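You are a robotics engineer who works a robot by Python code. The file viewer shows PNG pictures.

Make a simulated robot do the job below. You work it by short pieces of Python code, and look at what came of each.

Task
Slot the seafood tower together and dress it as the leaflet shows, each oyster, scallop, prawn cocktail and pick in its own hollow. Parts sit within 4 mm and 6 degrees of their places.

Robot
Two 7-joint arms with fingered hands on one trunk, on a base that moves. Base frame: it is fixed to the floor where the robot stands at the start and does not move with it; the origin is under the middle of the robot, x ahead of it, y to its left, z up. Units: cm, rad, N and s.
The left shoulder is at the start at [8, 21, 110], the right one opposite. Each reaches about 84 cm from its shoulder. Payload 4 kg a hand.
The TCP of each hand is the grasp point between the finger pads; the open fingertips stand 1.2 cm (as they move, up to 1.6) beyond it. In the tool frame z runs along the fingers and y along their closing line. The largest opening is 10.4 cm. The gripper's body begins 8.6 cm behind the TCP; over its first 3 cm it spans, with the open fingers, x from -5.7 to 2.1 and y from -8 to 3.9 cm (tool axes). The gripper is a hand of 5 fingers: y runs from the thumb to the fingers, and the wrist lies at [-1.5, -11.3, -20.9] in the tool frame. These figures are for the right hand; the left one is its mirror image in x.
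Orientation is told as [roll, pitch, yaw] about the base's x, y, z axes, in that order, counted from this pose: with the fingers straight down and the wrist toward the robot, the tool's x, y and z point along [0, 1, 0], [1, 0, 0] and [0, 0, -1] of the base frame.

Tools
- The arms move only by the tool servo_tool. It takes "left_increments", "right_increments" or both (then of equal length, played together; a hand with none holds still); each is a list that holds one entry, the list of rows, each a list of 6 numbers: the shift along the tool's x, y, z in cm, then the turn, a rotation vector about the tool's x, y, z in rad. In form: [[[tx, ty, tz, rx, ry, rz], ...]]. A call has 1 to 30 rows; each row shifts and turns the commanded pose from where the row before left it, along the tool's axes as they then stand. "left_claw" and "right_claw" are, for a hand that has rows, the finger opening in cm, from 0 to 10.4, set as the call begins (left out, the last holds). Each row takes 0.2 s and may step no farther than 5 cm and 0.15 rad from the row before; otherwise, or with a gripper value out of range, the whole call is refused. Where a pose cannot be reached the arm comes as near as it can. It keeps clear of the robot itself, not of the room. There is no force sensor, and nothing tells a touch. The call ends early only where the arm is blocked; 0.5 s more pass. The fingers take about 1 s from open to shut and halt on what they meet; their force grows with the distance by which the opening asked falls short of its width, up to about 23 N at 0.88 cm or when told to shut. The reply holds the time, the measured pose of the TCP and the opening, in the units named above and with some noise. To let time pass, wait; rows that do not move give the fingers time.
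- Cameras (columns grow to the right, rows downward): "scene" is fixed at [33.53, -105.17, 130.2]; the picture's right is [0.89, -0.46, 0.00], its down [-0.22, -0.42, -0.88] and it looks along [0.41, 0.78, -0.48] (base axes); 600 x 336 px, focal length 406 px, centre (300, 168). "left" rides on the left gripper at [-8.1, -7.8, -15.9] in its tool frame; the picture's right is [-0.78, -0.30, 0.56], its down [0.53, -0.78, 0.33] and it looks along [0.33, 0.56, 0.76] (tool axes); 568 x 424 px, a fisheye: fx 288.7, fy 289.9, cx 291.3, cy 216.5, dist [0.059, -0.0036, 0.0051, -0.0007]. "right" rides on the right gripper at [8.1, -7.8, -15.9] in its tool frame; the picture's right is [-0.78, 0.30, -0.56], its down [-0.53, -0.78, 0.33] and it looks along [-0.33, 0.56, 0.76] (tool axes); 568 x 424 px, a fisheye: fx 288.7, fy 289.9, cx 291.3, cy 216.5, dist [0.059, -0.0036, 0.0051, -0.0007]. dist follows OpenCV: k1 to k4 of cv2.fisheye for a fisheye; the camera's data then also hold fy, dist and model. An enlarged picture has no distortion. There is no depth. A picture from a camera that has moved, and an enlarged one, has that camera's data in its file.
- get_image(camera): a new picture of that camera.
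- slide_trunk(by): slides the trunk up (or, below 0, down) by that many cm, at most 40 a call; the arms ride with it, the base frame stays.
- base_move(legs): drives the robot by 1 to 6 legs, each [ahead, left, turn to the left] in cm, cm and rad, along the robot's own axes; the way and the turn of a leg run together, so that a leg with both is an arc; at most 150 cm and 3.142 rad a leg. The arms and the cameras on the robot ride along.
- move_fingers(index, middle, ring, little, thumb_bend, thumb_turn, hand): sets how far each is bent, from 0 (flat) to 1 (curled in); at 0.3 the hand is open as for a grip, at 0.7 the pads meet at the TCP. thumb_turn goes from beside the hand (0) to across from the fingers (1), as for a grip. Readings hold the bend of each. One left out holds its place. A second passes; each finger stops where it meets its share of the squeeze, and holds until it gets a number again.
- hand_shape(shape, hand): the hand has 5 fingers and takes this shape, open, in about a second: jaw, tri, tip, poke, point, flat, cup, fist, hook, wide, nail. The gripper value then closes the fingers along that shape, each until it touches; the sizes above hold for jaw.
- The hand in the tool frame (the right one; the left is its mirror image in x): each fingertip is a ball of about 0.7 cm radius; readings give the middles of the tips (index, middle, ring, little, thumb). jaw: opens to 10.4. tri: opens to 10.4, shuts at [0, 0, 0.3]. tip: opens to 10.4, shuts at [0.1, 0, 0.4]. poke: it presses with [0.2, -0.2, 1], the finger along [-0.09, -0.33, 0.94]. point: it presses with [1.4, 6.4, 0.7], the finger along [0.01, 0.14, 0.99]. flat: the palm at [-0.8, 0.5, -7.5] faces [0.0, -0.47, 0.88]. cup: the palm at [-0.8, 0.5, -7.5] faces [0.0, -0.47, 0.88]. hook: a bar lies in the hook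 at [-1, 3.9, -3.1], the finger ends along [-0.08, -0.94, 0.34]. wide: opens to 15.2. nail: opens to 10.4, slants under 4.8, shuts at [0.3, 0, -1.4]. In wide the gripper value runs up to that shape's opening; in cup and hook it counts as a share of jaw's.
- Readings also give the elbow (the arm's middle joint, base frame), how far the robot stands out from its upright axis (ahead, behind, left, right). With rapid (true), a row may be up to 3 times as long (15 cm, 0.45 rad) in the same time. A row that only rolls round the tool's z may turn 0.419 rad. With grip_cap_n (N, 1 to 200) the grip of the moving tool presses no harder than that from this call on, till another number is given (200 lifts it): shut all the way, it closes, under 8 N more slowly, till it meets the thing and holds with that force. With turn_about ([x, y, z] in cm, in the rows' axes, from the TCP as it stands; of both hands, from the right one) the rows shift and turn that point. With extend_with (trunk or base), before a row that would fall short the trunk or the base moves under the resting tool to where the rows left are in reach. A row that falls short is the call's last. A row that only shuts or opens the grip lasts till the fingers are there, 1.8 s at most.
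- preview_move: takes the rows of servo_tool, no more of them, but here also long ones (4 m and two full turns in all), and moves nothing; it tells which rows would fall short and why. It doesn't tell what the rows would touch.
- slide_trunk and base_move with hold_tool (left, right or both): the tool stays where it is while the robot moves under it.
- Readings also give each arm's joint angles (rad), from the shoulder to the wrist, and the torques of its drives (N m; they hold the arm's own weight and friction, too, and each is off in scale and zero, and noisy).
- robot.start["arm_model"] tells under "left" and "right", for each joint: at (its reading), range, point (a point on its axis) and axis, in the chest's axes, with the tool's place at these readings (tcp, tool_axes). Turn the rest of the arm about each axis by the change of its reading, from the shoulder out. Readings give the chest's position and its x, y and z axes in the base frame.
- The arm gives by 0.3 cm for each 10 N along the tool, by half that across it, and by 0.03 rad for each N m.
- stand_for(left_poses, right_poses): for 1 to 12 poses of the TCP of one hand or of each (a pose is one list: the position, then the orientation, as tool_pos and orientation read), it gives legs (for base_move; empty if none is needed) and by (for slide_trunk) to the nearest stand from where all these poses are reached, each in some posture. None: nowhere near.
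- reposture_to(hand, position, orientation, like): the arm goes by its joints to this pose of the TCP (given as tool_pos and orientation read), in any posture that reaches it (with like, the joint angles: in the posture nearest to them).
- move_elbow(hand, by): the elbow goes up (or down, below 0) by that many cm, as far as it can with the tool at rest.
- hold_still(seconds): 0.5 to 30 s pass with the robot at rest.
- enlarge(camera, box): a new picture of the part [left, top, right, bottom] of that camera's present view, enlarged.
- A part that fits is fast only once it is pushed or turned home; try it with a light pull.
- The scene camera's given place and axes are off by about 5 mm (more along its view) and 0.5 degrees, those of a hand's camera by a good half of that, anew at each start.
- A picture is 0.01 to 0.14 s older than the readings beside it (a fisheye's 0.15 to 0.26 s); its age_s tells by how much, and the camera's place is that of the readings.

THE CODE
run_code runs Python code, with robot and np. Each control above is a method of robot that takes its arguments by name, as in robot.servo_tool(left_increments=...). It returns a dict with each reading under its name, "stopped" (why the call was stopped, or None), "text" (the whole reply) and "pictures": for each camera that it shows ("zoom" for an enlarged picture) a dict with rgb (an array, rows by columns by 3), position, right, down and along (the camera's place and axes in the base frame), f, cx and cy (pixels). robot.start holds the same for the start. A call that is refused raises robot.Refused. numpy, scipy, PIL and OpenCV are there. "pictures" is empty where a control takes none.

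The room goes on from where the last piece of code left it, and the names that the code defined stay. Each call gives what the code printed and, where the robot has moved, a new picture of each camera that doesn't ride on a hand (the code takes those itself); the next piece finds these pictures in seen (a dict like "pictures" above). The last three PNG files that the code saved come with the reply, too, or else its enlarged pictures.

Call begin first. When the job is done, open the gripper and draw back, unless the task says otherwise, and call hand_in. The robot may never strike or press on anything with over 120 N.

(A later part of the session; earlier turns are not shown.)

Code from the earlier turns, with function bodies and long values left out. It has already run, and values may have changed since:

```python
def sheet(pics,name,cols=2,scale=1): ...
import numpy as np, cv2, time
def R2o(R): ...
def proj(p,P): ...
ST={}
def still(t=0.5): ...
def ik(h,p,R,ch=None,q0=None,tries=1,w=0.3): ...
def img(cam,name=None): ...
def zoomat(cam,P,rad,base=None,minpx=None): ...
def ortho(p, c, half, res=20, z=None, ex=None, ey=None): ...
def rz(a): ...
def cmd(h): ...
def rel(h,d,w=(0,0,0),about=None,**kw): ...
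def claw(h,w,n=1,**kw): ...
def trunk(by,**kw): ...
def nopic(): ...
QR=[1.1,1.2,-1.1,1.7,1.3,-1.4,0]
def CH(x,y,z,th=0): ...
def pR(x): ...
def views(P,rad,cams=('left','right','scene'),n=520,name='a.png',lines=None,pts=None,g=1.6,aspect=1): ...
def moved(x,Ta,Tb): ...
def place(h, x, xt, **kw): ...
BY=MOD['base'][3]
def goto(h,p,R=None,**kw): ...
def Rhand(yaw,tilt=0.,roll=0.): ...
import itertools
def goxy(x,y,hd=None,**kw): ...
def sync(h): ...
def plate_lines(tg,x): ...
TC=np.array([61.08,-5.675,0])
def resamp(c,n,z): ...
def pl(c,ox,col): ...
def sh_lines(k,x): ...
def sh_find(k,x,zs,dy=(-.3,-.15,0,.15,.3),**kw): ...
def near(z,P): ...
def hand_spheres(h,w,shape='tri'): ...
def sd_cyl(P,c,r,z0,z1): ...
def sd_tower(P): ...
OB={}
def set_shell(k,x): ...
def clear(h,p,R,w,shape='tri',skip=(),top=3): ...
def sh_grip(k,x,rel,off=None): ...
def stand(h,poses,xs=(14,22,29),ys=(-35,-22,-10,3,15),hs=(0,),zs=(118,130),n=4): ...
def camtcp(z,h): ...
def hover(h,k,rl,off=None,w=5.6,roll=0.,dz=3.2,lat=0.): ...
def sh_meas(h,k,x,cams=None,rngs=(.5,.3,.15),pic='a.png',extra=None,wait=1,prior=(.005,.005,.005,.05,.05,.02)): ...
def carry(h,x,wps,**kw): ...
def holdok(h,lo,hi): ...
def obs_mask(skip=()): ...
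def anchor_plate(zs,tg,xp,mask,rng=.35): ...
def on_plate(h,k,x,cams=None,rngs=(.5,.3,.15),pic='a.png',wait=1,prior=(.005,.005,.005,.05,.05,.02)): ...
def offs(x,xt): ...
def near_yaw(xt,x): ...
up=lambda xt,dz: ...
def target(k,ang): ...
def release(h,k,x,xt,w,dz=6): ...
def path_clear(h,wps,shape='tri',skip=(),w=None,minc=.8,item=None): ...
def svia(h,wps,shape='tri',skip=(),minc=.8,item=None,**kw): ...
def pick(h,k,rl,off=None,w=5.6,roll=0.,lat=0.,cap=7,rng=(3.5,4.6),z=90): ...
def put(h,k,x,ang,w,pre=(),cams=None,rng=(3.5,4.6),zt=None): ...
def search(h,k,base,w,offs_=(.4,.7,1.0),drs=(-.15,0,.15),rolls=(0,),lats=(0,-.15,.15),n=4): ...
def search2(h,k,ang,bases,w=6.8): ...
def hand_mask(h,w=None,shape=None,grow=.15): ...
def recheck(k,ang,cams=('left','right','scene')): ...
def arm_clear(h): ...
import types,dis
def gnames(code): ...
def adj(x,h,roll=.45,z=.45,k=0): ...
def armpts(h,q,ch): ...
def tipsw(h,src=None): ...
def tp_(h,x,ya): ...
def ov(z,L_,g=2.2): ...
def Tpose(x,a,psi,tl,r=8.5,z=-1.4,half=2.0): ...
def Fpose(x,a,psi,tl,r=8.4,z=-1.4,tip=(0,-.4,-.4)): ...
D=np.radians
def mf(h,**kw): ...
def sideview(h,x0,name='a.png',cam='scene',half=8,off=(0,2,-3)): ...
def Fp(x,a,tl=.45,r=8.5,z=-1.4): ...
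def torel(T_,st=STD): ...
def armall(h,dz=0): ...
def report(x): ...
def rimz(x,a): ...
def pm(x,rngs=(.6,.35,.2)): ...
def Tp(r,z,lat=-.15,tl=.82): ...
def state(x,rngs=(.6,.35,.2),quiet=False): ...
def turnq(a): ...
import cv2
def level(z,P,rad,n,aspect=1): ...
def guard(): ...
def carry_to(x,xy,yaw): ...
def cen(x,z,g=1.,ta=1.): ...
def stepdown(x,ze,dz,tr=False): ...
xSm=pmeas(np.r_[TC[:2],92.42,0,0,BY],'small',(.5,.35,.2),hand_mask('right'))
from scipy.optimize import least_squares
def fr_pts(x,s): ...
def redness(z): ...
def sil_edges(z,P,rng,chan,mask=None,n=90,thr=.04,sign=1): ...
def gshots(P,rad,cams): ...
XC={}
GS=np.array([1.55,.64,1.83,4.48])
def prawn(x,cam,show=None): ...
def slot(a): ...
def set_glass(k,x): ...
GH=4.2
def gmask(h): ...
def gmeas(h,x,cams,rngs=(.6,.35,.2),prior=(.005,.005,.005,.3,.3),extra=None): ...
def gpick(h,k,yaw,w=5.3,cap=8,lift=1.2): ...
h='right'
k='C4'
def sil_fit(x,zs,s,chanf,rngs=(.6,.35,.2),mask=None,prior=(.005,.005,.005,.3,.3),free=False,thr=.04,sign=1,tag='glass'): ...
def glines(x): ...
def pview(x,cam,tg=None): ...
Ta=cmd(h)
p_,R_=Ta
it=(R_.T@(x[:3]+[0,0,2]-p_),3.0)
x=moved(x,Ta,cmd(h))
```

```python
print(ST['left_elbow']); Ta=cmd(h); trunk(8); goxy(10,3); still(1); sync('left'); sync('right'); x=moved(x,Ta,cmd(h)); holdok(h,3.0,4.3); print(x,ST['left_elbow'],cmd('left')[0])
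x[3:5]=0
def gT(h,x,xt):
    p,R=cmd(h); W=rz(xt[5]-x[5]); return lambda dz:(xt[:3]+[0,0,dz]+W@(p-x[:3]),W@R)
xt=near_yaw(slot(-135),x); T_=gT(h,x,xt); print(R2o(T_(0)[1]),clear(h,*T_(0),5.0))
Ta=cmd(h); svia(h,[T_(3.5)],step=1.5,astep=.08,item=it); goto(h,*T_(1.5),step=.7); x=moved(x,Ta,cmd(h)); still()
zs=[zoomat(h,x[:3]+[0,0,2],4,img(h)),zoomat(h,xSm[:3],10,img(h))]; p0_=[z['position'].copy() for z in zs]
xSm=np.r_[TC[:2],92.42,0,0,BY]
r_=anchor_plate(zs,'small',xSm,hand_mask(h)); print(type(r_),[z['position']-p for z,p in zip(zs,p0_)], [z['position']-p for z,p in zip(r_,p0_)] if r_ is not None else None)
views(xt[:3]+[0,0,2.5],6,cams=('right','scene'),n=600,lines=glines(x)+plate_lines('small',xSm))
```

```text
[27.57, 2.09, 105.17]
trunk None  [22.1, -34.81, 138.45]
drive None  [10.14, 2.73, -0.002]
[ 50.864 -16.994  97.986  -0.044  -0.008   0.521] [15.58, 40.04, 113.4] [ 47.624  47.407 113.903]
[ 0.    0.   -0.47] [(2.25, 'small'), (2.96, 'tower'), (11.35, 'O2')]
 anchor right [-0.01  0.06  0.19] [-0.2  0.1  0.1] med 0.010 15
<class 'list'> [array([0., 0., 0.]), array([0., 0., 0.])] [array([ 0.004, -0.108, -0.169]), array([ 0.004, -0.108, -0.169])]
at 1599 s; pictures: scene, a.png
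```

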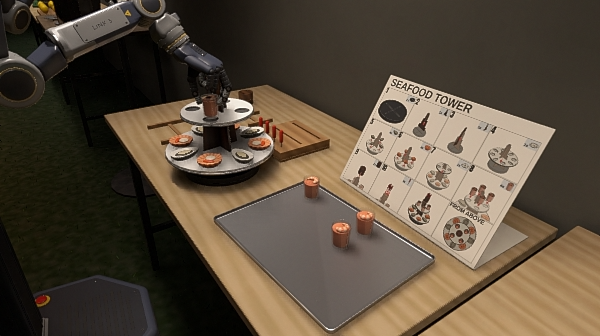

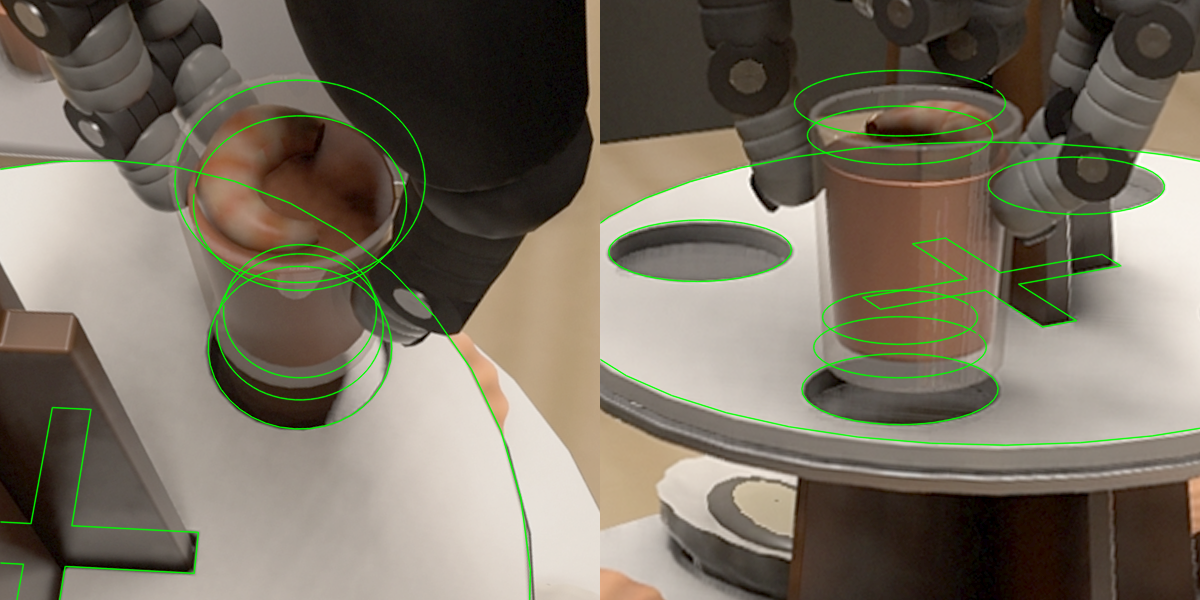

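```python
def gon(h,x,cams,rngs=(.7,.4,.25),prior=(.005,.005,.005,.4,.4),skip=()):
    still(); m1=hand_mask(h); m2=obs_mask(tuple(skip)+('small','big')); m=lambda z,P:m1(z,P)&m2(z,P); zs=[]
    for c_ in cams:
        b=img(c_); z=zoomat(c_,x[:3]+[0,0,2.5],3.8,b); zp=zoomat(c_,xSm[:3],9 if c_!='scene' else 6,b)
        if z is None or zp is None: continue
        zs.append(anchor_plate([z,zp],'small',xSm,m)[0])
    nopic(); return sil_fit(x,zs,GS,redness,rngs,m,prior,thr=.03)
def goff(x,xt):
    d=x[:3]-xt[:3]; print('   foot off',d.round(2),'lean',np.degrees(pR(x)[:2,2]).round(1)); return d
def gput(h,k,x,xt,cams):
    x=gon(h,x,cams); d=goff(x,xt)
    for i in range(4):
        g=1 if i==0 else .75; y=x.copy(); y[:2]+=g*(xt-x)[:2]; y[2]=xt[2]+.95; y[3:5]*=(.3 if i==0 else 1)
        place(h,x,y,n=3); x=gon(h,y,cams,(.5,.3,.2)); d=goff(x,xt)
        if np.abs(d[:2]).max()<.1: break
    else: raise RuntimeError('not centred')
    rel(h,-d*[.6,.6,0]+[0,0,.35-d[2]],n=4); y=x.copy(); y[:3]=xt[:3]+[0,0,.35]; x=gon(h,y,cams,(.5,.3,.2)); d=goff(x,xt)
    if d[2]>.55: return x,False
    rel(h,-d*[.5,.5,0]+[0,0,-.05-d[2]],n=4); y=x.copy(); y[:3]=xt[:3]; x=gon(h,y,cams,(.5,.3,.2)); d=goff(x,xt)
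    if d[2]>.22: return x,False
    return grelease(h,k,x,xt,cams),True
def grelease(h,k,x,xt,cams):
    claw(h,4.2); claw(h,5.0); rel(h,[0,0,2.5],step=.7); rel(h,[0,0,2],step=1.5); x=gon(h,xt,cams,(.5,.3,.2),prior=(.005,.005,.005,.05,.05)); goff(x,xt); XC[k]=x; set_glass(k,x); return x
x,ok=gput(h,k,x,xt,('right','scene')); print(ok)
views(xt[:3]+[0,0,2.5],6,cams=('right','scene'),n=600,lines=glines(x))
```

```text
anchor right [-0.    0.06  0.19] [-0.2 -0.  -0. ] med 0.006 13
 fit glass [ 57.85 -11.45  93.05] lean [-0.5 -2.2] med 0.050 in 0.56 [53, 68] 
   foot off [ 0.27 -0.17  1.23] lean [-0.5 -2.2]
 anchor right [0.08 0.06 0.12] [-0.2  0.3 -0.1] med 0.016 12
 fit glass [ 57.49 -11.36  92.78] lean [0.1 0.3] med 0.044 in 0.66 [54, 65] 
   foot off [-0.1  -0.08  0.96] lean [0.1 0.3]
 anchor right [-0.01  0.12  0.08] [-0.3 -0.1 -0. ] med 0.011 10
 fit glass [ 57.62 -11.25  92.14] lean [0.1 0.3] med 0.045 in 0.59 [54, 64] 
   foot off [0.03 0.02 0.32] lean [0.1 0.3]
 anchor right [-0.05  0.2   0.76] [-0.3 -0.2 -0. ] med 0.008 9
 fit glass [ 57.59 -11.28  91.82] lean [0.1 0.3] med 0.053 in 0.54 [59, 64] 
   foot off [0. 0. 0.] lean [0.1 0.3]
 anchor right [-0.04  0.24  0.23] [-0.3 -0.1 -0. ] med 0.010 12
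 fit glass [ 57.56 -11.37  91.79] lean [0.2 0.9] med 0.042 in 0.59 [70, 82] 
   foot off [-0.03 -0.09 -0.03] lean [0.2 0.9]
True
at 1609 s; pictures: scene, none.png, a.png
```

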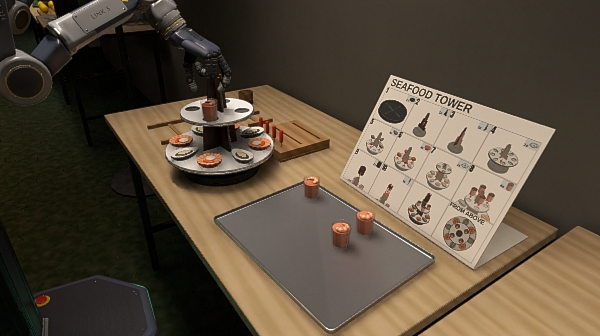

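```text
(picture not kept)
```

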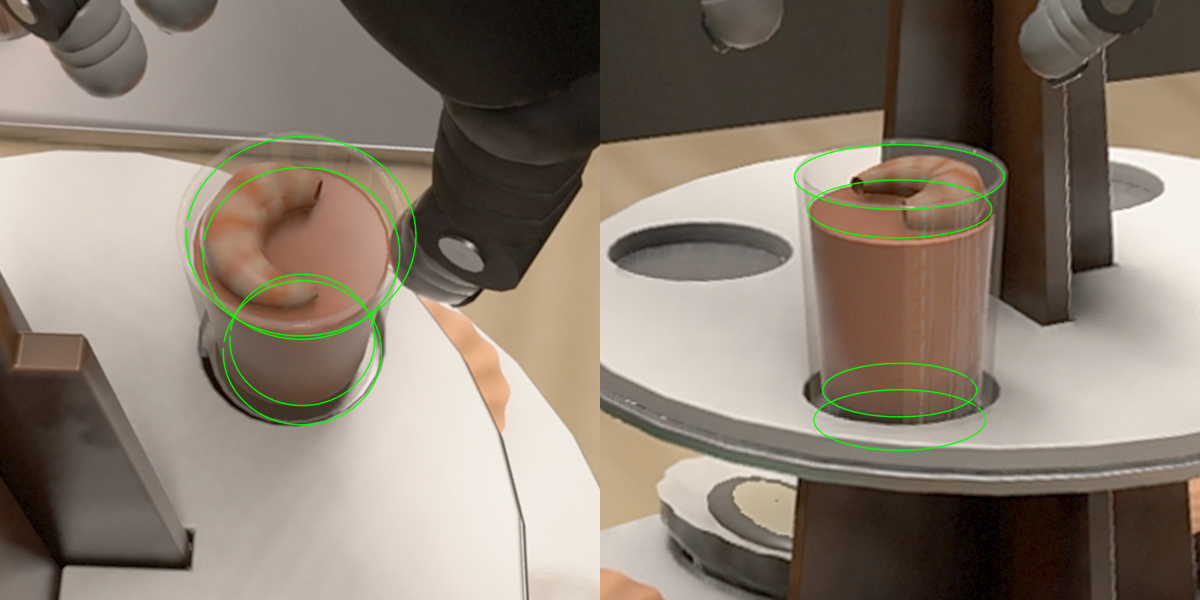

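```python
sheet([pview(XC['C4'],'right'),pview(XC['C4'],'scene')],'a.png')
p_,R_=cmd('right'); svia('right',[(p_+[-2,-4,8],R_),(np.array([50,-25,112.]),Rhand(0))],step=2.5,astep=.1)
def stand2(h,poses,xs_,ys_,hs_,zs_,n=5):
    out=[]
    for st in itertools.product(xs_,ys_,zs_,hs_):
        sh=np.array(st[:3],float)+rz(st[3])@[7.7,21*(1 if h=='left' else -1),0]
        if not all(27<np.linalg.norm(p+R@[0,-11.3,-20.9]-sh)<56 for p,R in poses): continue
        m=9; c_=99
        for p,R in poses:
            q,e,mg,el=ik(h,p,R,CH(*st),QR); m=min(m,mg-e); A=armpts(h,q,CH(*st))[1]; c_=min(c_,min(float(f(A).min()) for f in OB.values()))
            if m<.2: break
        if m>=.2: out.append((round(m,2),st,round(c_),np.round(el).astype(int).tolist()))
    out.sort(key=lambda r:-min(r[0],.7)-min(r[2],22)/30)
    for r in out[:n]: print('  ',r)
print('C1'); stand2('left',[(XC['C1'][:3]+[0,0,GH],Rhand(D(-30)))],(15,22),(-55,-45),(0,-.3),(122,130))
print('C3'); stand2('left',[(XC['C3'][:3]+[0,0,GH],Rhand(D(-48)))],(15,22),(-55,-45),(0,-.3),(122,130))
print('B'); stand2('left',[(slot(135)[:3]+[0,0,GH],Rhand(D(37)))],(8,15),(-45,-35,-25),(0,.3),(132,140))
print('A'); stand2('left',[(slot(45)[:3]+[0,0,GH],Rhand(D(-30)))],(12,20),(-25,-10),(0,),(132,140))
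```

```text
C1
   (0.96, (15, -55, 130, -0.3), 13, [38, -33, 102])
   (0.86, (22, -55, 130, -0.3), 13, [39, -36, 100])
   (0.79, (15, -55, 122, -0.3), 12, [38, -29, 95])
   (0.75, (15, -55, 130, 0), 12, [37, -24, 106])
   (1.04, (22, -55, 130, 0), 12, [37, -27, 102])
C3
   (0.84, (15, -55, 130, 0), 22, [39, -28, 105])
   (1.04, (15, -55, 130, -0.3), 22, [37, -33, 101])
   (0.73, (22, -55, 122, -0.3), 22, [37, -35, 92])
   (1.12, (22, -55, 130, 0), 22, [38, -28, 102])
   (0.97, (22, -55, 130, -0.3), 22, [36, -36, 100])
B
   (0.7, (8, -45, 132, 0.3), 20, [17, -6, 108])
   (0.91, (8, -45, 140, 0), 20, [19, -20, 110])
   (0.92, (8, -45, 140, 0.3), 20, [16, -14, 112])
   (0.84, (8, -35, 140, 0), 20, [17, -12, 110])
   (0.79, (8, -35, 140, 0.3), 20, [16, -2, 113])
A
   (0.79, (12, -25, 132, 0), 19, [27, 13, 108])
   (0.85, (12, -25, 140, 0), 19, [26, 5, 112])
   (0.86, (12, -10, 132, 0), 19, [33, 25, 109])
   (0.98, (12, -10, 140, 0), 19, [28, 19, 112])
   (0.85, (20, -10, 140, 0), 19, [27, 12, 110])
at 1611 s; pictures: scene, a.png
```

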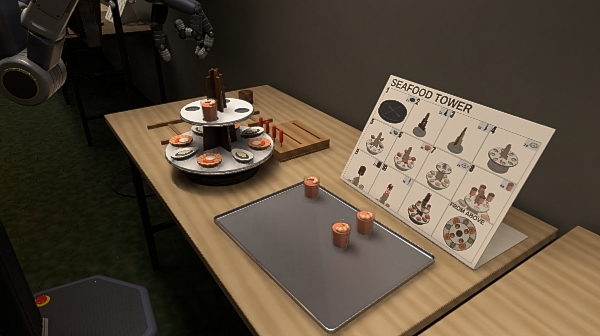

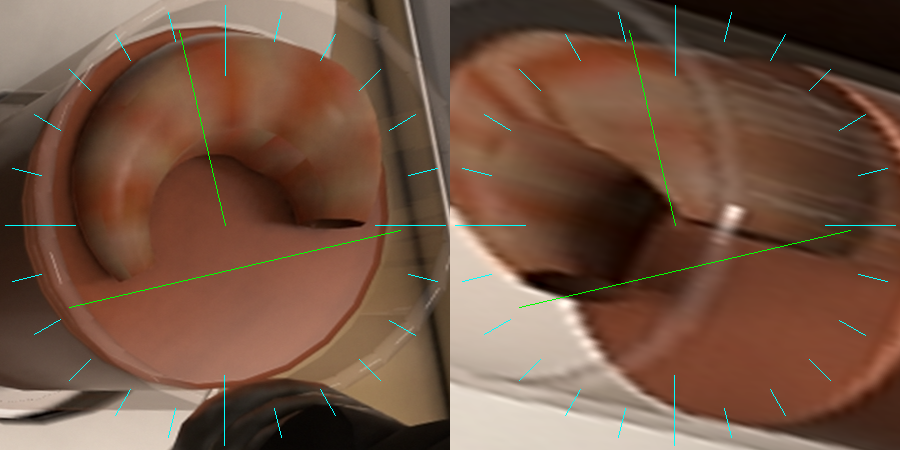

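```python
svia('left',[(np.array([58,16,114.]),Rhand(D(-45)))],step=2.5,astep=.1); print(ST['left_elbow'],ST['left_joint angles'],ST['right_elbow'])
svia('right',[(np.array([48,-22,118.]),Rhand(.2,.2))],step=2.5,astep=.1); print(ST['right_elbow'],ST['right_joint angles'])
```

```text
[31.94, 39.39, 116.81] [0.773, 0.798, -0.997, 1.855, 0.93, -1.534, -0.152] [23.34, -16.78, 108.87]
[24.62, -16.67, 109.2] [-0.014, 0.278, 0.562, 2.421, 0.442, -1.967, -0.459]
at 1616 s; pictures: scene
```

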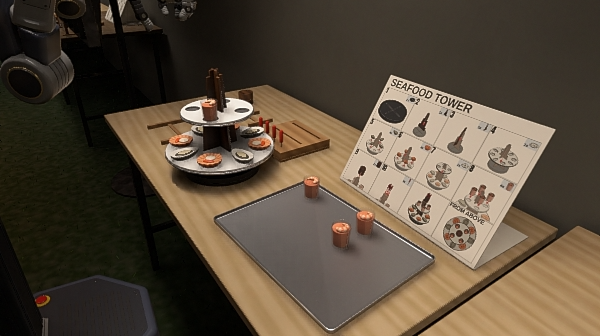

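```python
goxy(16,-55); trunk(-9); still(1); sync('left'); sync('right'); print(cmd('left')[0],cmd('right')[0],armall('left'),ST['left_elbow'])
h='left';k='C3'; svia(h,[(XC[k][:3]+[0,0,16],Rhand(D(-48)))],step=2.,astep=.1); print(armall('left'),ST['left_elbow'],ST['left_joint angles'])
sheet([pview(XC['C3'],'left'),pview(XC['C2'],'left'),pview(XC['C1'],'left')],'a.png',cols=3)
```

```text
drive None  [16.36, -54.66, -0.002]
trunk None  [16.41, -54.36, 129.48]
[ 64.004 -41.526 105.159] [ 54.122 -79.502 109.074] ([(21.3, 'C4'), (22.5, 'small')], np.float64(107.7)) [37.93, -17.89, 107.98]
([(20.2, 'C4'), (22.2, 'small')], np.float64(106.9)) [41.13, -23.41, 107.0] [0.44, 0.752, -1.07, 1.299, 0.82, -1.068, -0.291]
Traceback (most recent call last):
  File "code224", line 3, in <module>
    sheet([pview(XC['C3'],'left'),pview(XC['C2'],'left'),pview(XC['C1'],'left')],'a.png',cols=3)
                                                         ~~~~~^^^^^^^^^^^^^^^^^
  File "code218", line 6, in pview
    c_=x[:3]+[0,0,4.7]; z=zoomat(cam,c_,3,img(cam)); o=np.array(ortho(z,c_,2.25,res=100)).copy()
                                                                ~~~~~^^^^^^^^^^^^^^^^^^^
TypeError: 'NoneType' object is not subscriptable
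at 1626 s; pictures: scene, 5278_zoom.png, 5280_zoom.png
```

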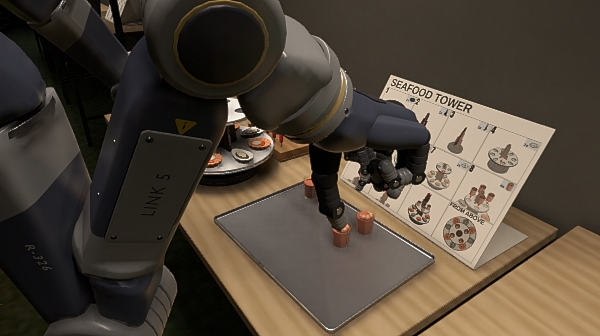

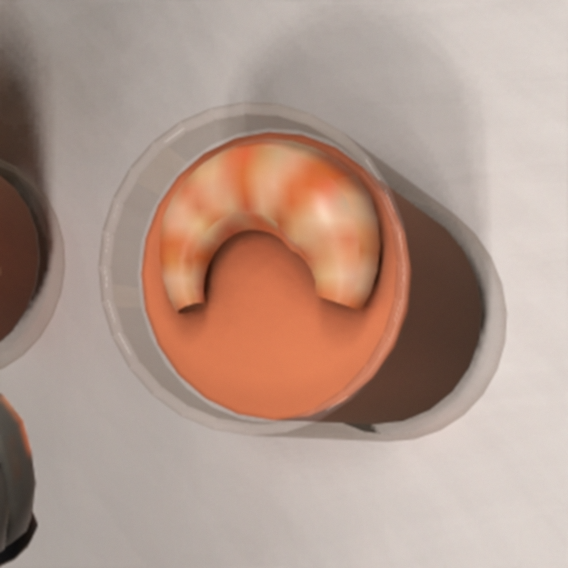

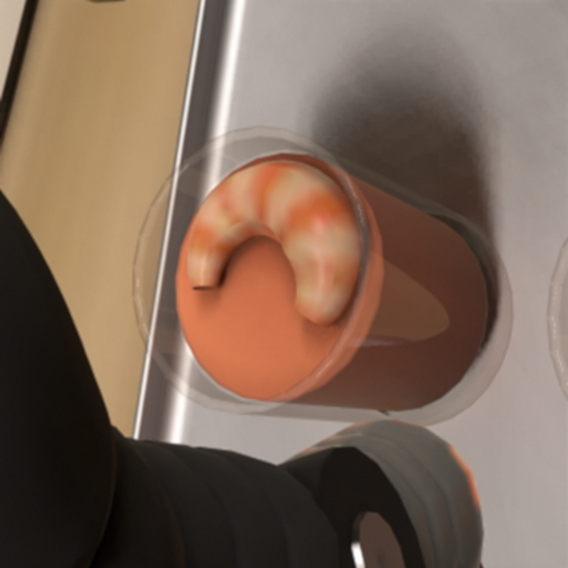

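```python
sheet([pview(XC['C3'],'left'),pview(XC['C2'],'left')],'a.png',cols=2)
```

```text
at 1626 s; pictures: a.png
```

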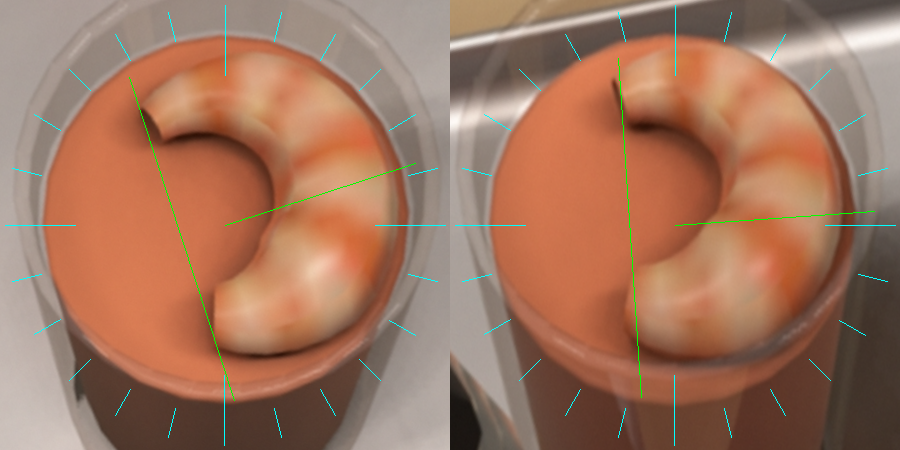

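```python
x=gpick(h,k,D(-48)); Ta=cmd(h); p_,R_=Ta; it=(R_.T@(x[:3]+[0,0,2]-p_),3.0)
svia(h,[(p_+[0,0,8],R_),(np.array([62,-40,96.]),Rhand(D(0)))],step=2,astep=.09,item=it); holdok(h,3.0,4.3); print(armall(h),ST['left_elbow'])
trunk(10); goxy(8,-38); still(1); sync('left'); sync('right'); x=moved(x,Ta,cmd(h)); holdok(h,3.0,4.3); print(x,armall(h),ST['left_elbow'],cmd('right')[0])
svia('right',[(np.array([58,-68,96.]),Rhand(0,.6))],step=2.5,astep=.1); print(ST['right_elbow'])
```

```text
fit glass [ 72.07 -49.98  75.35] lean [-0.3 -0.1] med 0.010 in 0.98 [88] 
  moved [-0.13  0.12] cmd-cam [ 0.1  -0.18  0.13]
  clearance [(2.06, 'C2'), (13.77, 'leaf'), (13.85, 'C1')]
  opening 3.19 [[-0.85, 2.3, 0.43], [0.87, 2.37, 0.41]] [-0.04, -2.62, 0.28]
 fit glass [ 72.13 -50.08  76.75] lean [-3.1  0.3] med 0.028 in 0.72 [71, 39] 
([(28.2, 'C4'), (29.3, 'small')], np.float64(100.5)) [28.12, -26.84, 100.61]
trunk None  [16.32, -54.45, 139.6]
drive None  [7.83, -37.57, -0.0]
[ 53.84  -23.275 101.873   0.052  -0.021  -0.423] ([(32.5, 'C4'), (33.0, 'tower')], np.float64(110.4)) [19.68, -10.16, 110.58] [ 45.718 -62.937 118.946]
[8.37, -58.85, 110.7]
at 1646 s; pictures: scene, none.png
```

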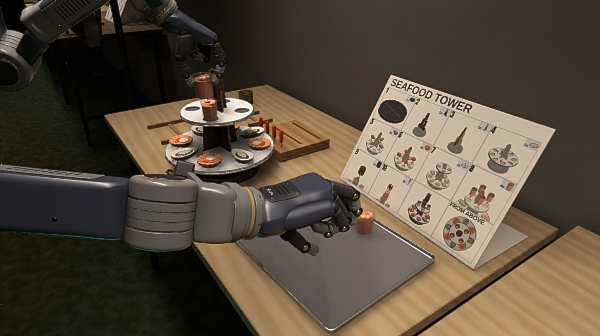

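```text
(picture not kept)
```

```python
x[3:5]=0; xt=near_yaw(slot(135),x); T_=gT(h,x,xt); print(R2o(T_(0)[1]),clear(h,*T_(0),5.0))
Ta=cmd(h); svia(h,[(np.array([49,-10,106.]),Rhand(D(25))),(T_(9)[0]+[-2,1,0],T_(9)[1]),T_(3.5)],step=1.5,astep=.08,item=it); holdok(h,3.0,4.3); goto(h,*T_(1.7),step=.7); x=moved(x,Ta,cmd(h)); print(armall(h),ST['left_joint angles'])
x,ok=gput(h,k,x,xt,('left','scene')); print(ok)
views(xt[:3]+[0,0,2.5],6,cams=('left','scene'),n=600,lines=glines(x))
```

```text
[0.002 0.    0.647] [(1.89, 'tower'), (2.31, 'small'), (5.57, 'C4')]
([(21.6, 'tower'), (24.2, 'C4')], np.float64(109.8)) [1.077, 0.188, -0.888, 1.681, -0.154, -1.222, 0.504]
 anchor left [-0.08  0.05  0.06] [-0.2 -0.3 -0. ] med 0.013 13
 fit glass [55.23 -2.09 93.39] lean [ 0.  -0.2] med 0.019 in 0.79 [51, 63] 
   foot off [-0.25  0.1   1.57] lean [ 0.  -0.2]
 anchor left [-0.11  0.26  0.54] [-0.3 -0.2  0.1] med 0.009 11
 fit glass [55.45 -2.22 92.73] lean [-0.4 -1.5] med 0.025 in 0.72 [55, 62] 
   foot off [-0.03 -0.03  0.91] lean [-0.4 -1.5]
 anchor left [-0.03  0.13  0.06] [-0.4 -0.1  0.1] med 0.016 10
 fit glass [55.52 -2.16 92.19] lean [0.1 0.3] med 0.018 in 0.84 [55, 61] 
   foot off [0.04 0.03 0.37] lean [0.1 0.3]
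 anchor left [-0.1   0.06  0.05] [-0.2 -0.3  0.1] med 0.012 8
 fit glass [55.54 -2.12 91.83] lean [-0.2 -0.8] med 0.021 in 0.82 [57, 60] 
   foot off [0.07 0.07 0.01] lean [-0.2 -0.8]
 anchor left [-0.05  0.24  0.57] [-0.2 -0.2  0.1] med 0.010 11
 fit glass [55.54 -2.13 91.8 ] lean [-0.7 -2.8] med 0.019 in 0.82 [69, 80] 
   foot off [ 0.06  0.05 -0.02] lean [-0.7 -2.8]
True
at 1662 s; pictures: scene, none.png, a.png
```

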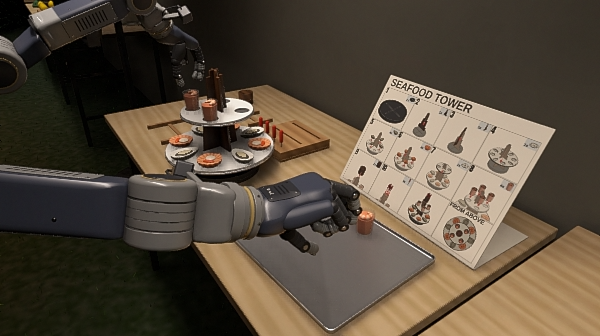

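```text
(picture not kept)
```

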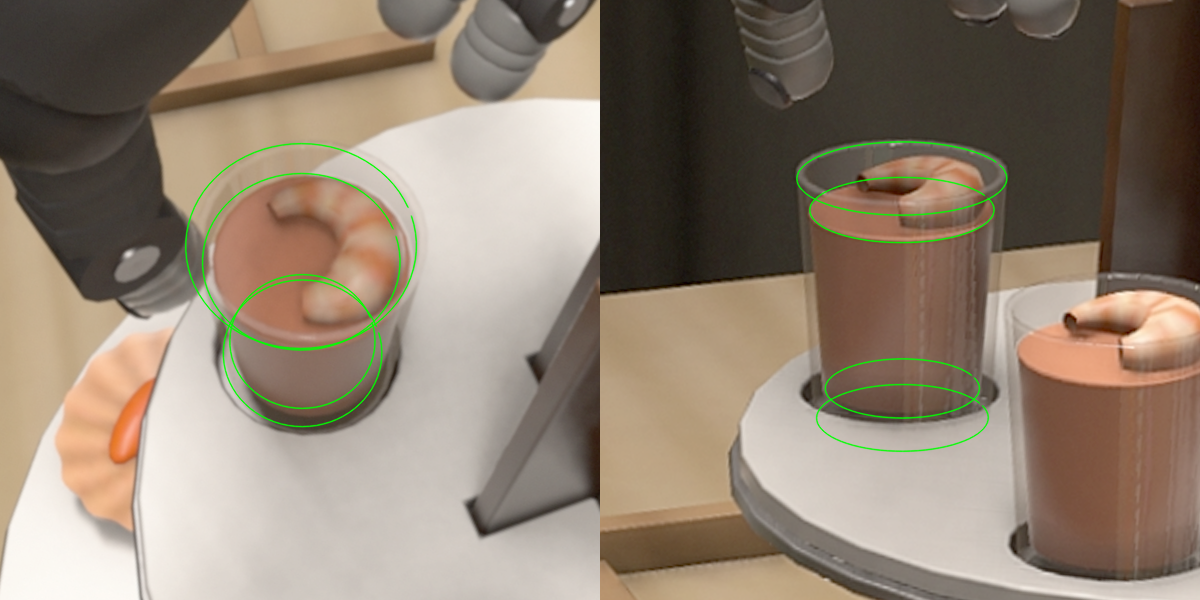

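```python
XC['C3'][3:5]=0
p_,R_=cmd(h); svia(h,[(p_+[-2,1,7],R_),(np.array([50,-12,111.]),Rhand(D(10))),(np.array([56,-20,112.]),Rhand(D(-15)))],step=2,astep=.1)
goxy(18,-54); trunk(-9); still(1); sync('left'); sync('right'); print(cmd('left')[0],cmd('right')[0],armall('left'),ST['left_elbow'])
k='C1'; svia(h,[(XC[k][:3]+[0,-3,18],Rhand(D(-15)))],step=2.,astep=.1); print(armall('left'),ST['left_elbow'],ST['left_joint angles'])
sheet([pview(XC['C1'],'left'),pview(XC['C1'],'scene')],'a.png',cols=2)
```

```text
drive None  [17.79, -54.21, -0.001]
trunk None  [18.1, -54.08, 130.67]
[ 65.84  -36.235 102.935] [ 67.9   -84.333  87.148] ([(23.1, 'C4'), (24.2, 'small')], np.float64(104.5)) [34.61, -21.23, 104.75]
([(18.3, 'C4'), (21.0, 'small')], np.float64(105.3)) [37.64, -21.36, 105.61] [0.689, 0.621, -0.922, 1.436, 0.496, -1.164, 0.0]
at 1674 s; pictures: scene, a.png
```

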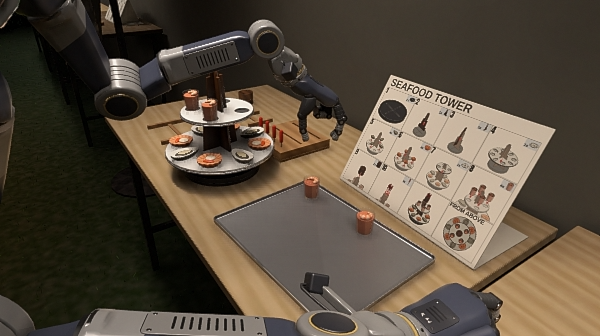

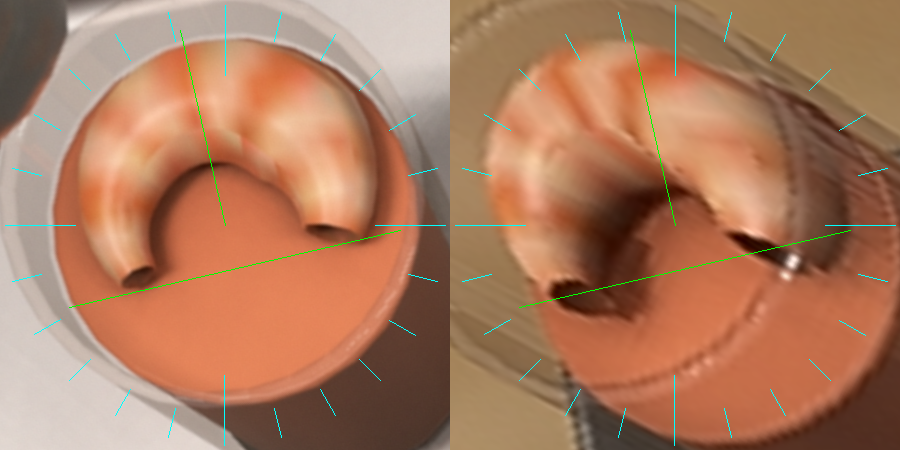

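```python
svia(h,[(XC[k][:3]+[0,0,GH+6],Rhand(D(-15)))],step=1.5); a_=armall('left'); print(a_,ST['left_elbow'])
assert a_[0][0][0]>13
x=gpick(h,k,D(-15)); Ta=cmd(h); p_,R_=Ta; it=(R_.T@(x[:3]+[0,0,2]-p_),3.0); print(armall('left'))
svia(h,[(p_+[0,-2,8],R_),(np.array([70,-36,102.]),R_)],step=2,astep=.09,item=it); holdok(h,3.0,4.3); print(armall(h),ST['left_elbow'])
trunk(9.5); still(); sync('left'); sync('right'); x=moved(x,Ta,cmd(h)); print(x,armall(h),ST['left_elbow'],cmd('right')[0],ST['right_elbow'])
```

```text
([(14.8, 'C4'), (17.1, 'small')], np.float64(104.2)) [35.23, -22.04, 104.03]
 fit glass [ 75.87 -31.23  75.35] lean [0.9 0.6] med 0.010 in 0.87 [89] 
  moved [-0.02 -0.13] cmd-cam [-0.02  0.34 -0.02]
  clearance [(7.75, 'leaf'), (7.96, 'small'), (9.07, 'C4')]
  opening 3.35 [[-0.86, 2.19, 0.43], [0.87, 2.31, 0.38]] [-0.1, -2.54, 0.26]
 fit glass [ 75.83 -30.9   76.56] lean [-2.3 -1.7] med 0.021 in 0.80 [61, 62] 
([(13.2, 'C4'), (14.4, 'small')], np.float64(101.6))
([(21.3, 'C4'), (22.7, 'small')], np.float64(105.4)) [36.99, -20.53, 105.48]
trunk None  [18.07, -54.19, 140.08]
[ 70.042 -36.063 107.281   0.019  -0.048   0.224] ([(27.2, 'C4'), (29.1, 'tower')], np.float64(115.1)) [37.19, -21.0, 115.03] [ 67.906 -84.344  96.583] [18.71, -75.05, 110.92]
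at 1690 s; pictures: scene, none.png
```

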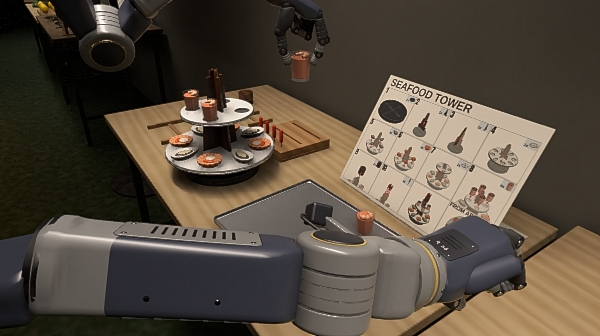

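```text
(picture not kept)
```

```python
Ta=cmd(h); goxy(18,-16); still(1); sync('left'); sync('right'); x=moved(x,Ta,cmd(h)); holdok(h,3.0,4.3); print(x,ST['left_elbow'])
svia('right',[(np.array([66,-38,103.]),Rhand(D(35),.2)),(np.array([75,-24,103.]),Rhand(D(65),0))],step=2.5,astep=.1); print(armall('right'),ST['right_elbow'],ST['right_joint angles'])
x[3:5]=0; xt=near_yaw(slot(45),x); T_=gT(h,x,xt); print(R2o(T_(0)[1]),clear(h,*T_(0),5.0))
Ta=cmd(h); svia(h,[(T_(12)[0]+[1,2,0],T_(9)[1]),T_(3.5)],step=1.5,astep=.08,item=it); holdok(h,3.0,4.3); goto(h,*T_(1.7),step=.7); x=moved(x,Ta,cmd(h)); print(armall(h),ST['left_joint angles'])
views(xt[:3]+[0,0,2.5],6,cams=('left','right','scene'),n=600,lines=glines(x))
```

```text
drive None  [17.82, -16.2, -0.003]
[ 70.276   1.6   107.228   0.019  -0.048   0.228] [37.42, 17.08, 115.06]
([(29.4, 'C4'), (31.6, 'tower')], np.float64(115.3)) [42.3, -33.1, 114.98] [-0.23, 0.667, 0.305, 1.164, 0.401, -1.538, -1.129]
[-0.    -0.002 -0.261] [(2.4, 'small'), (2.69, 'tower'), (2.94, 'C3')]
([(19.3, 'tower'), (21.5, 'C3')], np.float64(110.0)) [1.014, 0.045, -1.058, 1.773, 0.176, -1.161, -0.222]
at 1701 s; pictures: scene, a.png
```

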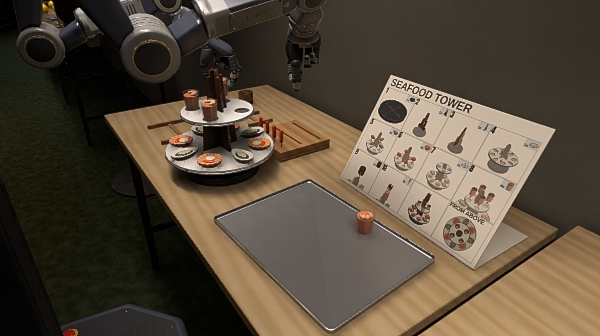

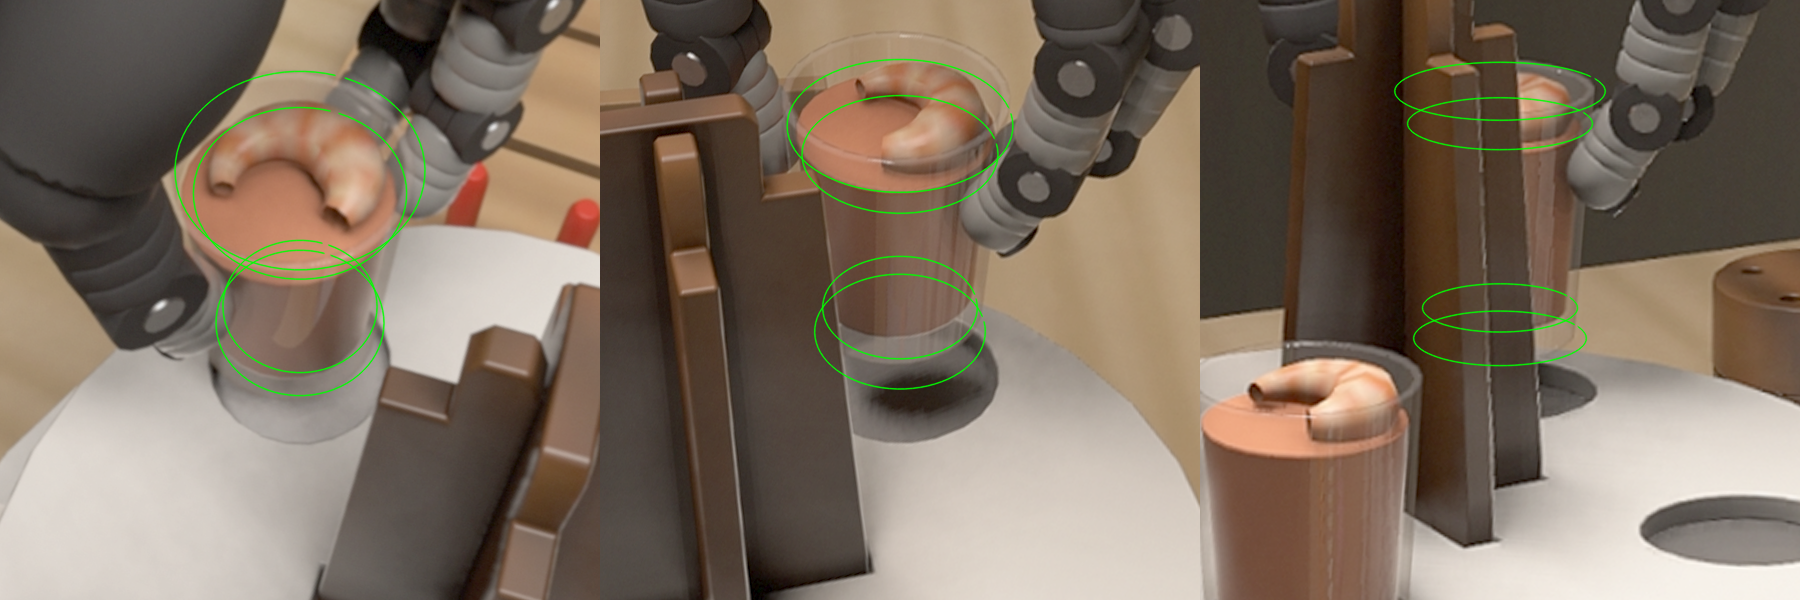

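```python
x,ok=gput(h,k,x,xt,('left','right','scene')); print(ok)
views(xt[:3]+[0,0,2.5],6,cams=('left','right','scene'),n=600,lines=glines(x))
```

```text
anchor left [-0.02  0.02  0.09] [-0.1 -0.1  0.1] med 0.018 11
 anchor right [-0.07  0.06 -0.02] [-0.2 -0.4 -0.3] med 0.013 5
 fit glass [64.42  0.17 93.52] lean [-0.4 -1.2] med 0.040 in 0.61 [55, 50, 27] 
   foot off [-0.15  0.25  1.7 ] lean [-0.4 -1.2]
 anchor left [-0.16  0.   -0.05] [-0.  -0.4  0.1] med 0.011 8
 anchor right [-0.02 -0.08 -0.03] [ 0.5 -0.3  0.2] med 0.009 8
 fit glass [64.6  -0.08 92.77] lean [-0.1 -0.4] med 0.025 in 0.68 [43, 49, 28] 
   foot off [ 0.02 -0.01  0.95] lean [-0.1 -0.4]
 anchor left [ 0.01 -0.02  0.04] [ 0.1  0.  -0. ] med 0.012 6
 anchor right [-0.04 -0.08 -0.03] [ 0.4 -0.5  0. ] med 0.016 7
 fit glass [64.57 -0.07 92.17] lean [-0.1 -0.4] med 0.029 in 0.71 [43, 49, 28] 
   foot off [0.   0.   0.35] lean [-0.1 -0.4]
 anchor left [0.04 0.05 0.03] [-0.2  0.2  0. ] med 0.015 4
 anchor right [-0.06 -0.1  -0.03] [ 0.4 -0.6  0. ] med 0.015 7
 fit glass [64.61 -0.07 91.83] lean [-0.1  0. ] med 0.033 in 0.65 [45, 49, 29] 
   foot off [0.04 0.01 0.01] lean [-0.1  0. ]
 anchor left [0.   0.1  0.15] [-0.3  0.   0.1] med 0.013 10
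 anchor right [-0.06 -0.1  -0.03] [ 0.4 -0.6 -0. ] med 0.012 7
 fit glass [64.58 -0.11 91.82] lean [-0.  -0.1] med 0.021 in 0.80 [63, 47, 31] 
   foot off [ 0.01 -0.04 -0.  ] lean [-0.  -0.1]
True
at 1710 s; pictures: scene, none.png, a.png
```

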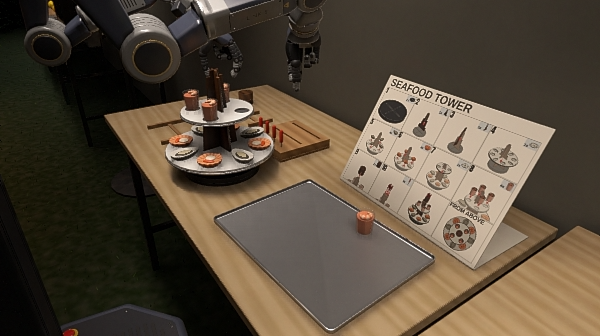

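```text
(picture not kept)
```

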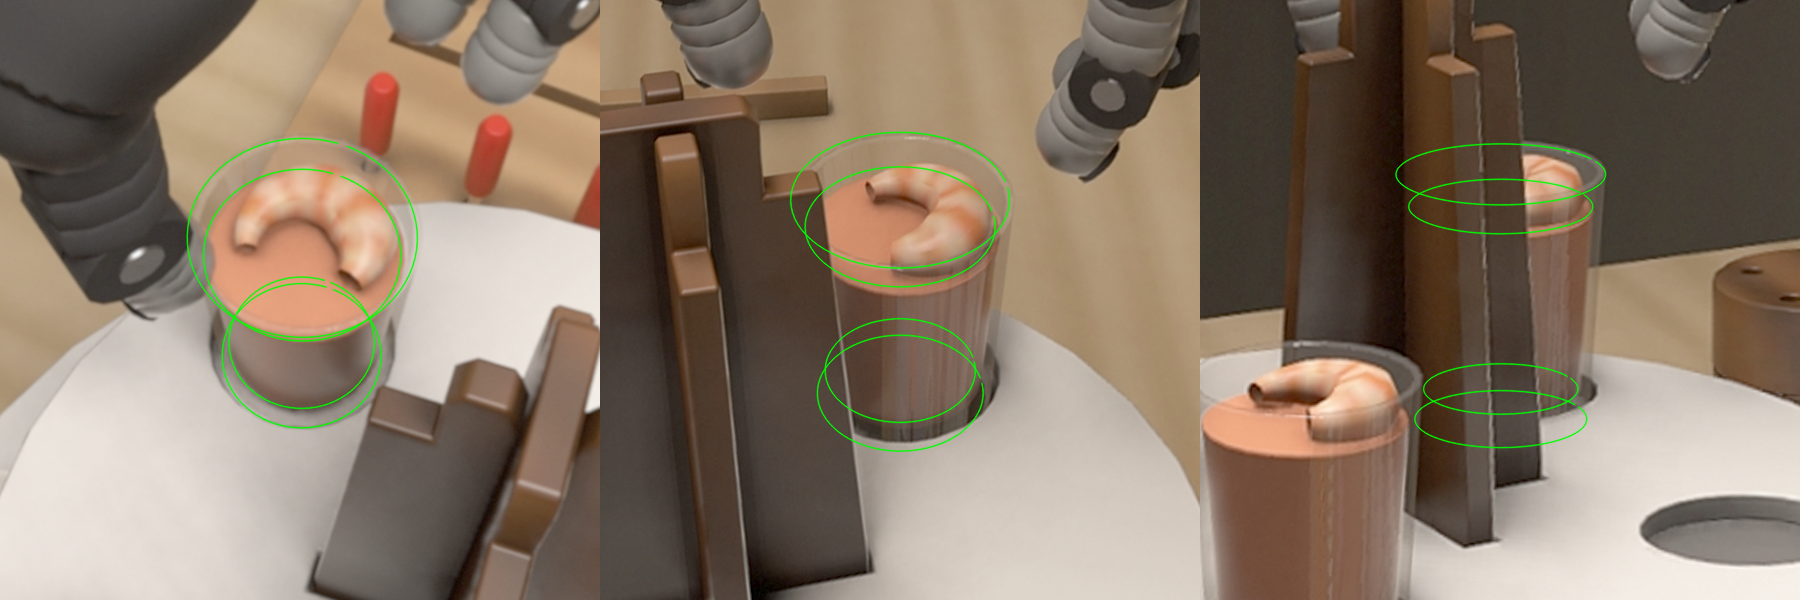

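```python
p_,R_=cmd('left'); svia('left',[(p_+[0,3,8],R_),(np.array([58,24,118.]),Rhand(D(-25),.15))],step=2,astep=.1)
h='right';k='C2'
svia(h,[(np.array([72,-40,102.]),Rhand(D(20))),(np.array([73,-45,100.]),Rhand(D(-32)))],step=2.5,astep=.1)
goxy(22,-19); trunk(-11); still(1); sync('left'); sync('right'); print(cmd('left')[0],armall('left'),cmd(h)[0],armall(h),ST['right_joint angles'])
x=gpick(h,k,D(-32)); Ta=cmd(h); p_,R_=Ta; it=(R_.T@(x[:3]+[0,0,2]-p_),3.0)
svia(h,[(p_+[-1,0,8],R_),(np.array([72,-36,92.]),Rhand(D(25)))],step=2,astep=.09,item=it); holdok(h,3.0,4.3)
trunk(11); still(); sync('left'); sync('right'); x=moved(x,Ta,cmd(h)); print(x,armall(h),ST['right_joint angles'])
```

```text
drive None  [22.09, -19.27, 0.004]
trunk None  [22.42, -19.14, 129.03]
[ 62.031  21.132 106.865] ([(30.4, 'C3'), (31.2, 'small')], np.float64(104.1)) [ 77.044 -47.876  89.042] ([(27.3, 'C4'), (28.0, 'small')], np.float64(100.6)) [-0.332, 0.38, 0.548, 1.503, -0.403, -1.208, 0.337]
 fit glass [ 79.13 -48.78  75.35] lean [-0.2 -0.5] med 0.010 in 0.87 [90] 
  moved [0.06 0.11] cmd-cam [-0.1  -0.02 -0.05]
  clearance [(6.92, 'leaf'), (21.52, 'big'), (21.82, 'O2')]
  opening 3.17 [[0.93, 2.23, 0.43], [-0.92, 2.31, 0.39]] [0.02, -2.66, 0.3]
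 fit glass [ 78.93 -48.78  76.58] lean [1.2 1.2] med 0.035 in 0.77 [71, 49] 
trunk None  [22.45, -19.1, 140.02]
[ 72.005 -36.115  98.785  -0.022  -0.02   -0.507] ([(33.6, 'C4'), (35.5, 'small')], np.float64(110.7)) [-0.314, 0.264, 0.447, 1.73, 0.232, -1.417, -0.559]
at 1740 s; pictures: scene, none.png
```

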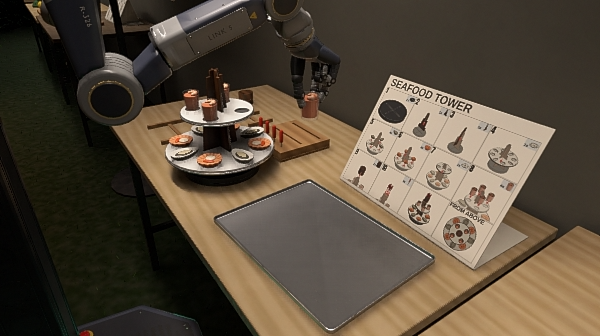

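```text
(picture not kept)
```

```python
x[3:5]=0; xt=near_yaw(slot(-45),x); T_=gT(h,x,xt); print(R2o(T_(0)[1]),clear(h,*T_(0),5.0))
Ta=cmd(h); svia(h,[(T_(9)[0]+[4,-8,0],Rhand(D(55))),(T_(8)[0]+[1.5,-1,0],T_(9)[1]),T_(3.5)],step=1.5,astep=.08,item=it); holdok(h,3.0,4.3); goto(h,*T_(1.7),step=.7); x=moved(x,Ta,cmd(h)); print(armall(h),ST['right_joint angles'])
x,ok=gput(h,k,x,xt,('right','scene')); print(ok)
views(xt[:3]+[0,0,2.5],6,cams=('right','scene'),n=600,lines=glines(x))
```

```text
[ 0.    -0.001  1.17 ] [(2.36, 'small'), (2.53, 'C1'), (2.55, 'tower')]
([(20.8, 'tower'), (22.5, 'C4')], np.float64(111.7)) [-0.628, 0.396, 0.124, 1.353, 0.358, -1.239, -0.702]
 anchor right [-0.01  0.02  0.06] [-0.  0. -0.] med 0.010 11
 fit glass [66.66 -9.24 93.54] lean [-0.1 -0.1] med 0.011 in 0.89 [51, 75] 
   foot off [-0.02 -0.07  1.72] lean [-0.1 -0.1]
 anchor right [0.09 0.06 0.04] [-0.2  0.3 -0.1] med 0.010 10
 fit glass [66.72 -9.19 92.79] lean [-0.1 -0.2] med 0.012 in 0.91 [51, 74] 
   foot off [ 0.04 -0.03  0.97] lean [-0.1 -0.2]
 anchor right [-0.03  0.06  0.02] [-0.2 -0.1 -0. ] med 0.008 9
 fit glass [66.75 -9.21 92.17] lean [-0.1  1.1] med 0.020 in 0.86 [55, 72] 
   foot off [ 0.07 -0.04  0.35] lean [-0.1  1.1]
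 anchor right [0.04 0.19 0.02] [-0.3  0.2 -0.1] med 0.007 8
 fit glass [66.73 -9.2  91.85] lean [-0.4  0.4] med 0.014 in 0.91 [54, 73] 
   foot off [ 0.05 -0.03  0.03] lean [-0.4  0.4]
 anchor right [-0.08  0.18  0.7 ] [-0.3 -0.3  0. ] med 0.004 11
 fit glass [66.69 -9.16 91.79] lean [-0.2 -0.7] med 0.022 in 0.79 [65, 85] 
   foot off [ 0.01  0.01 -0.03] lean [-0.2 -0.7]
True
at 1756 s; pictures: scene, none.png, a.png
```

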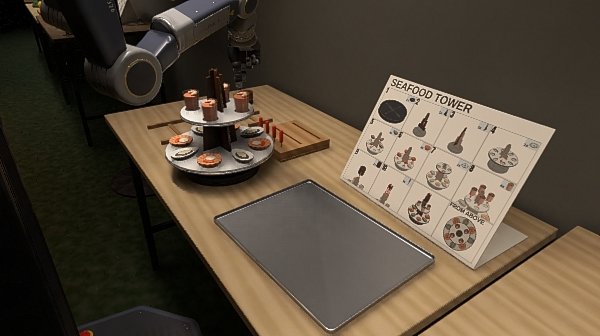

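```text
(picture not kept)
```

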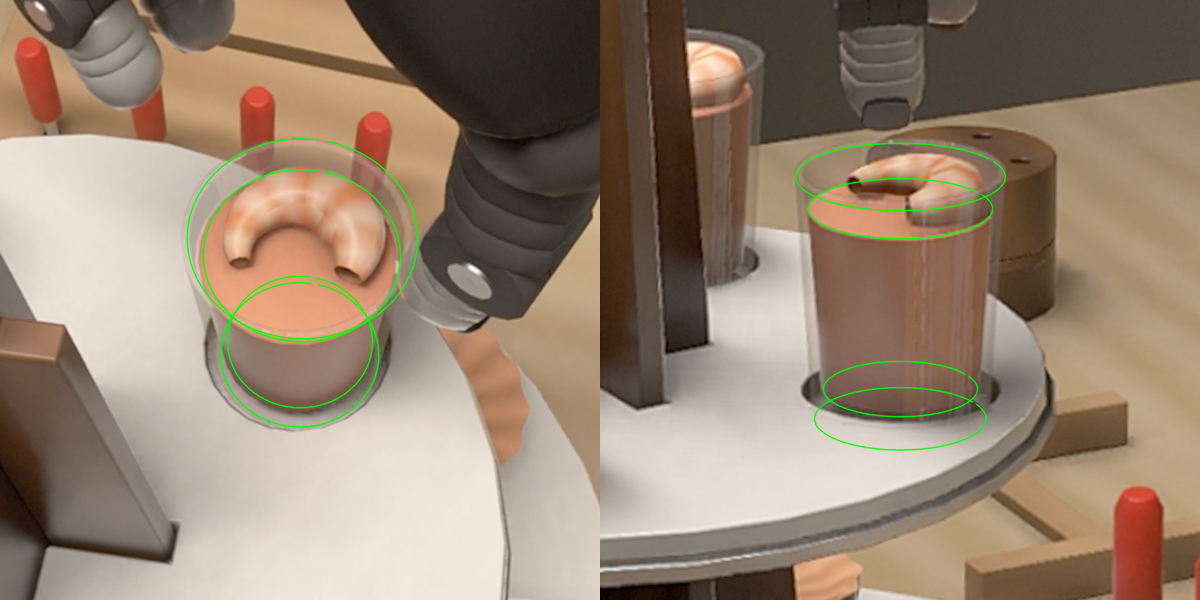

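```python
p_,R_=cmd('right'); svia('right',[(p_+[2,-3,8],R_),(np.array([64,-35,112.]),Rhand(D(25),.1)),(np.array([60,-55,118.]),Rhand(D(0),.35))],step=2.5,astep=.1); print(ST['right_elbow'],ST['right_joint angles'])
goxy(26,17); trunk(-12); still(1); sync('left'); sync('right'); print(cmd('right')[0],armall('right'),cmd('left')[0],ST['left_elbow'])
```

```text
[34.67, -39.48, 110.53] [0.136, 0.197, 0.867, 2.285, 0.677, -1.749, -0.686]
drive None  [26.42, 16.61, -0.001]
trunk None  [26.37, 16.91, 128.1]
[ 64.097 -19.13  106.083] ([(14.3, 'small'), (14.7, 'C3')], np.float64(98.4)) [ 65.988  57.202 105.972] [35.48, 54.69, 103.47]
at 1768 s; pictures: scene
```

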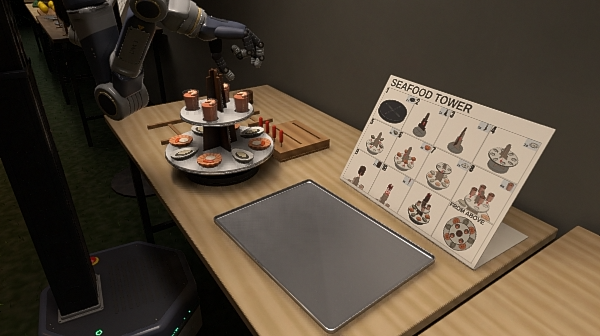

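```python
h='left'; svia(h,[(np.array([78,48,98.]),Rhand(D(-15))),(np.array([85.5,44,88.]),Rhand(D(-10)))],step=2.5,astep=.1); still(); print(ST['left_elbow'])
views([85.5,41.2,78],5,cams=('left','right','scene'),n=600,g=2.0)
```

```text
[45.1, 50.18, 102.62]
at 1772 s; pictures: scene, a.png
```

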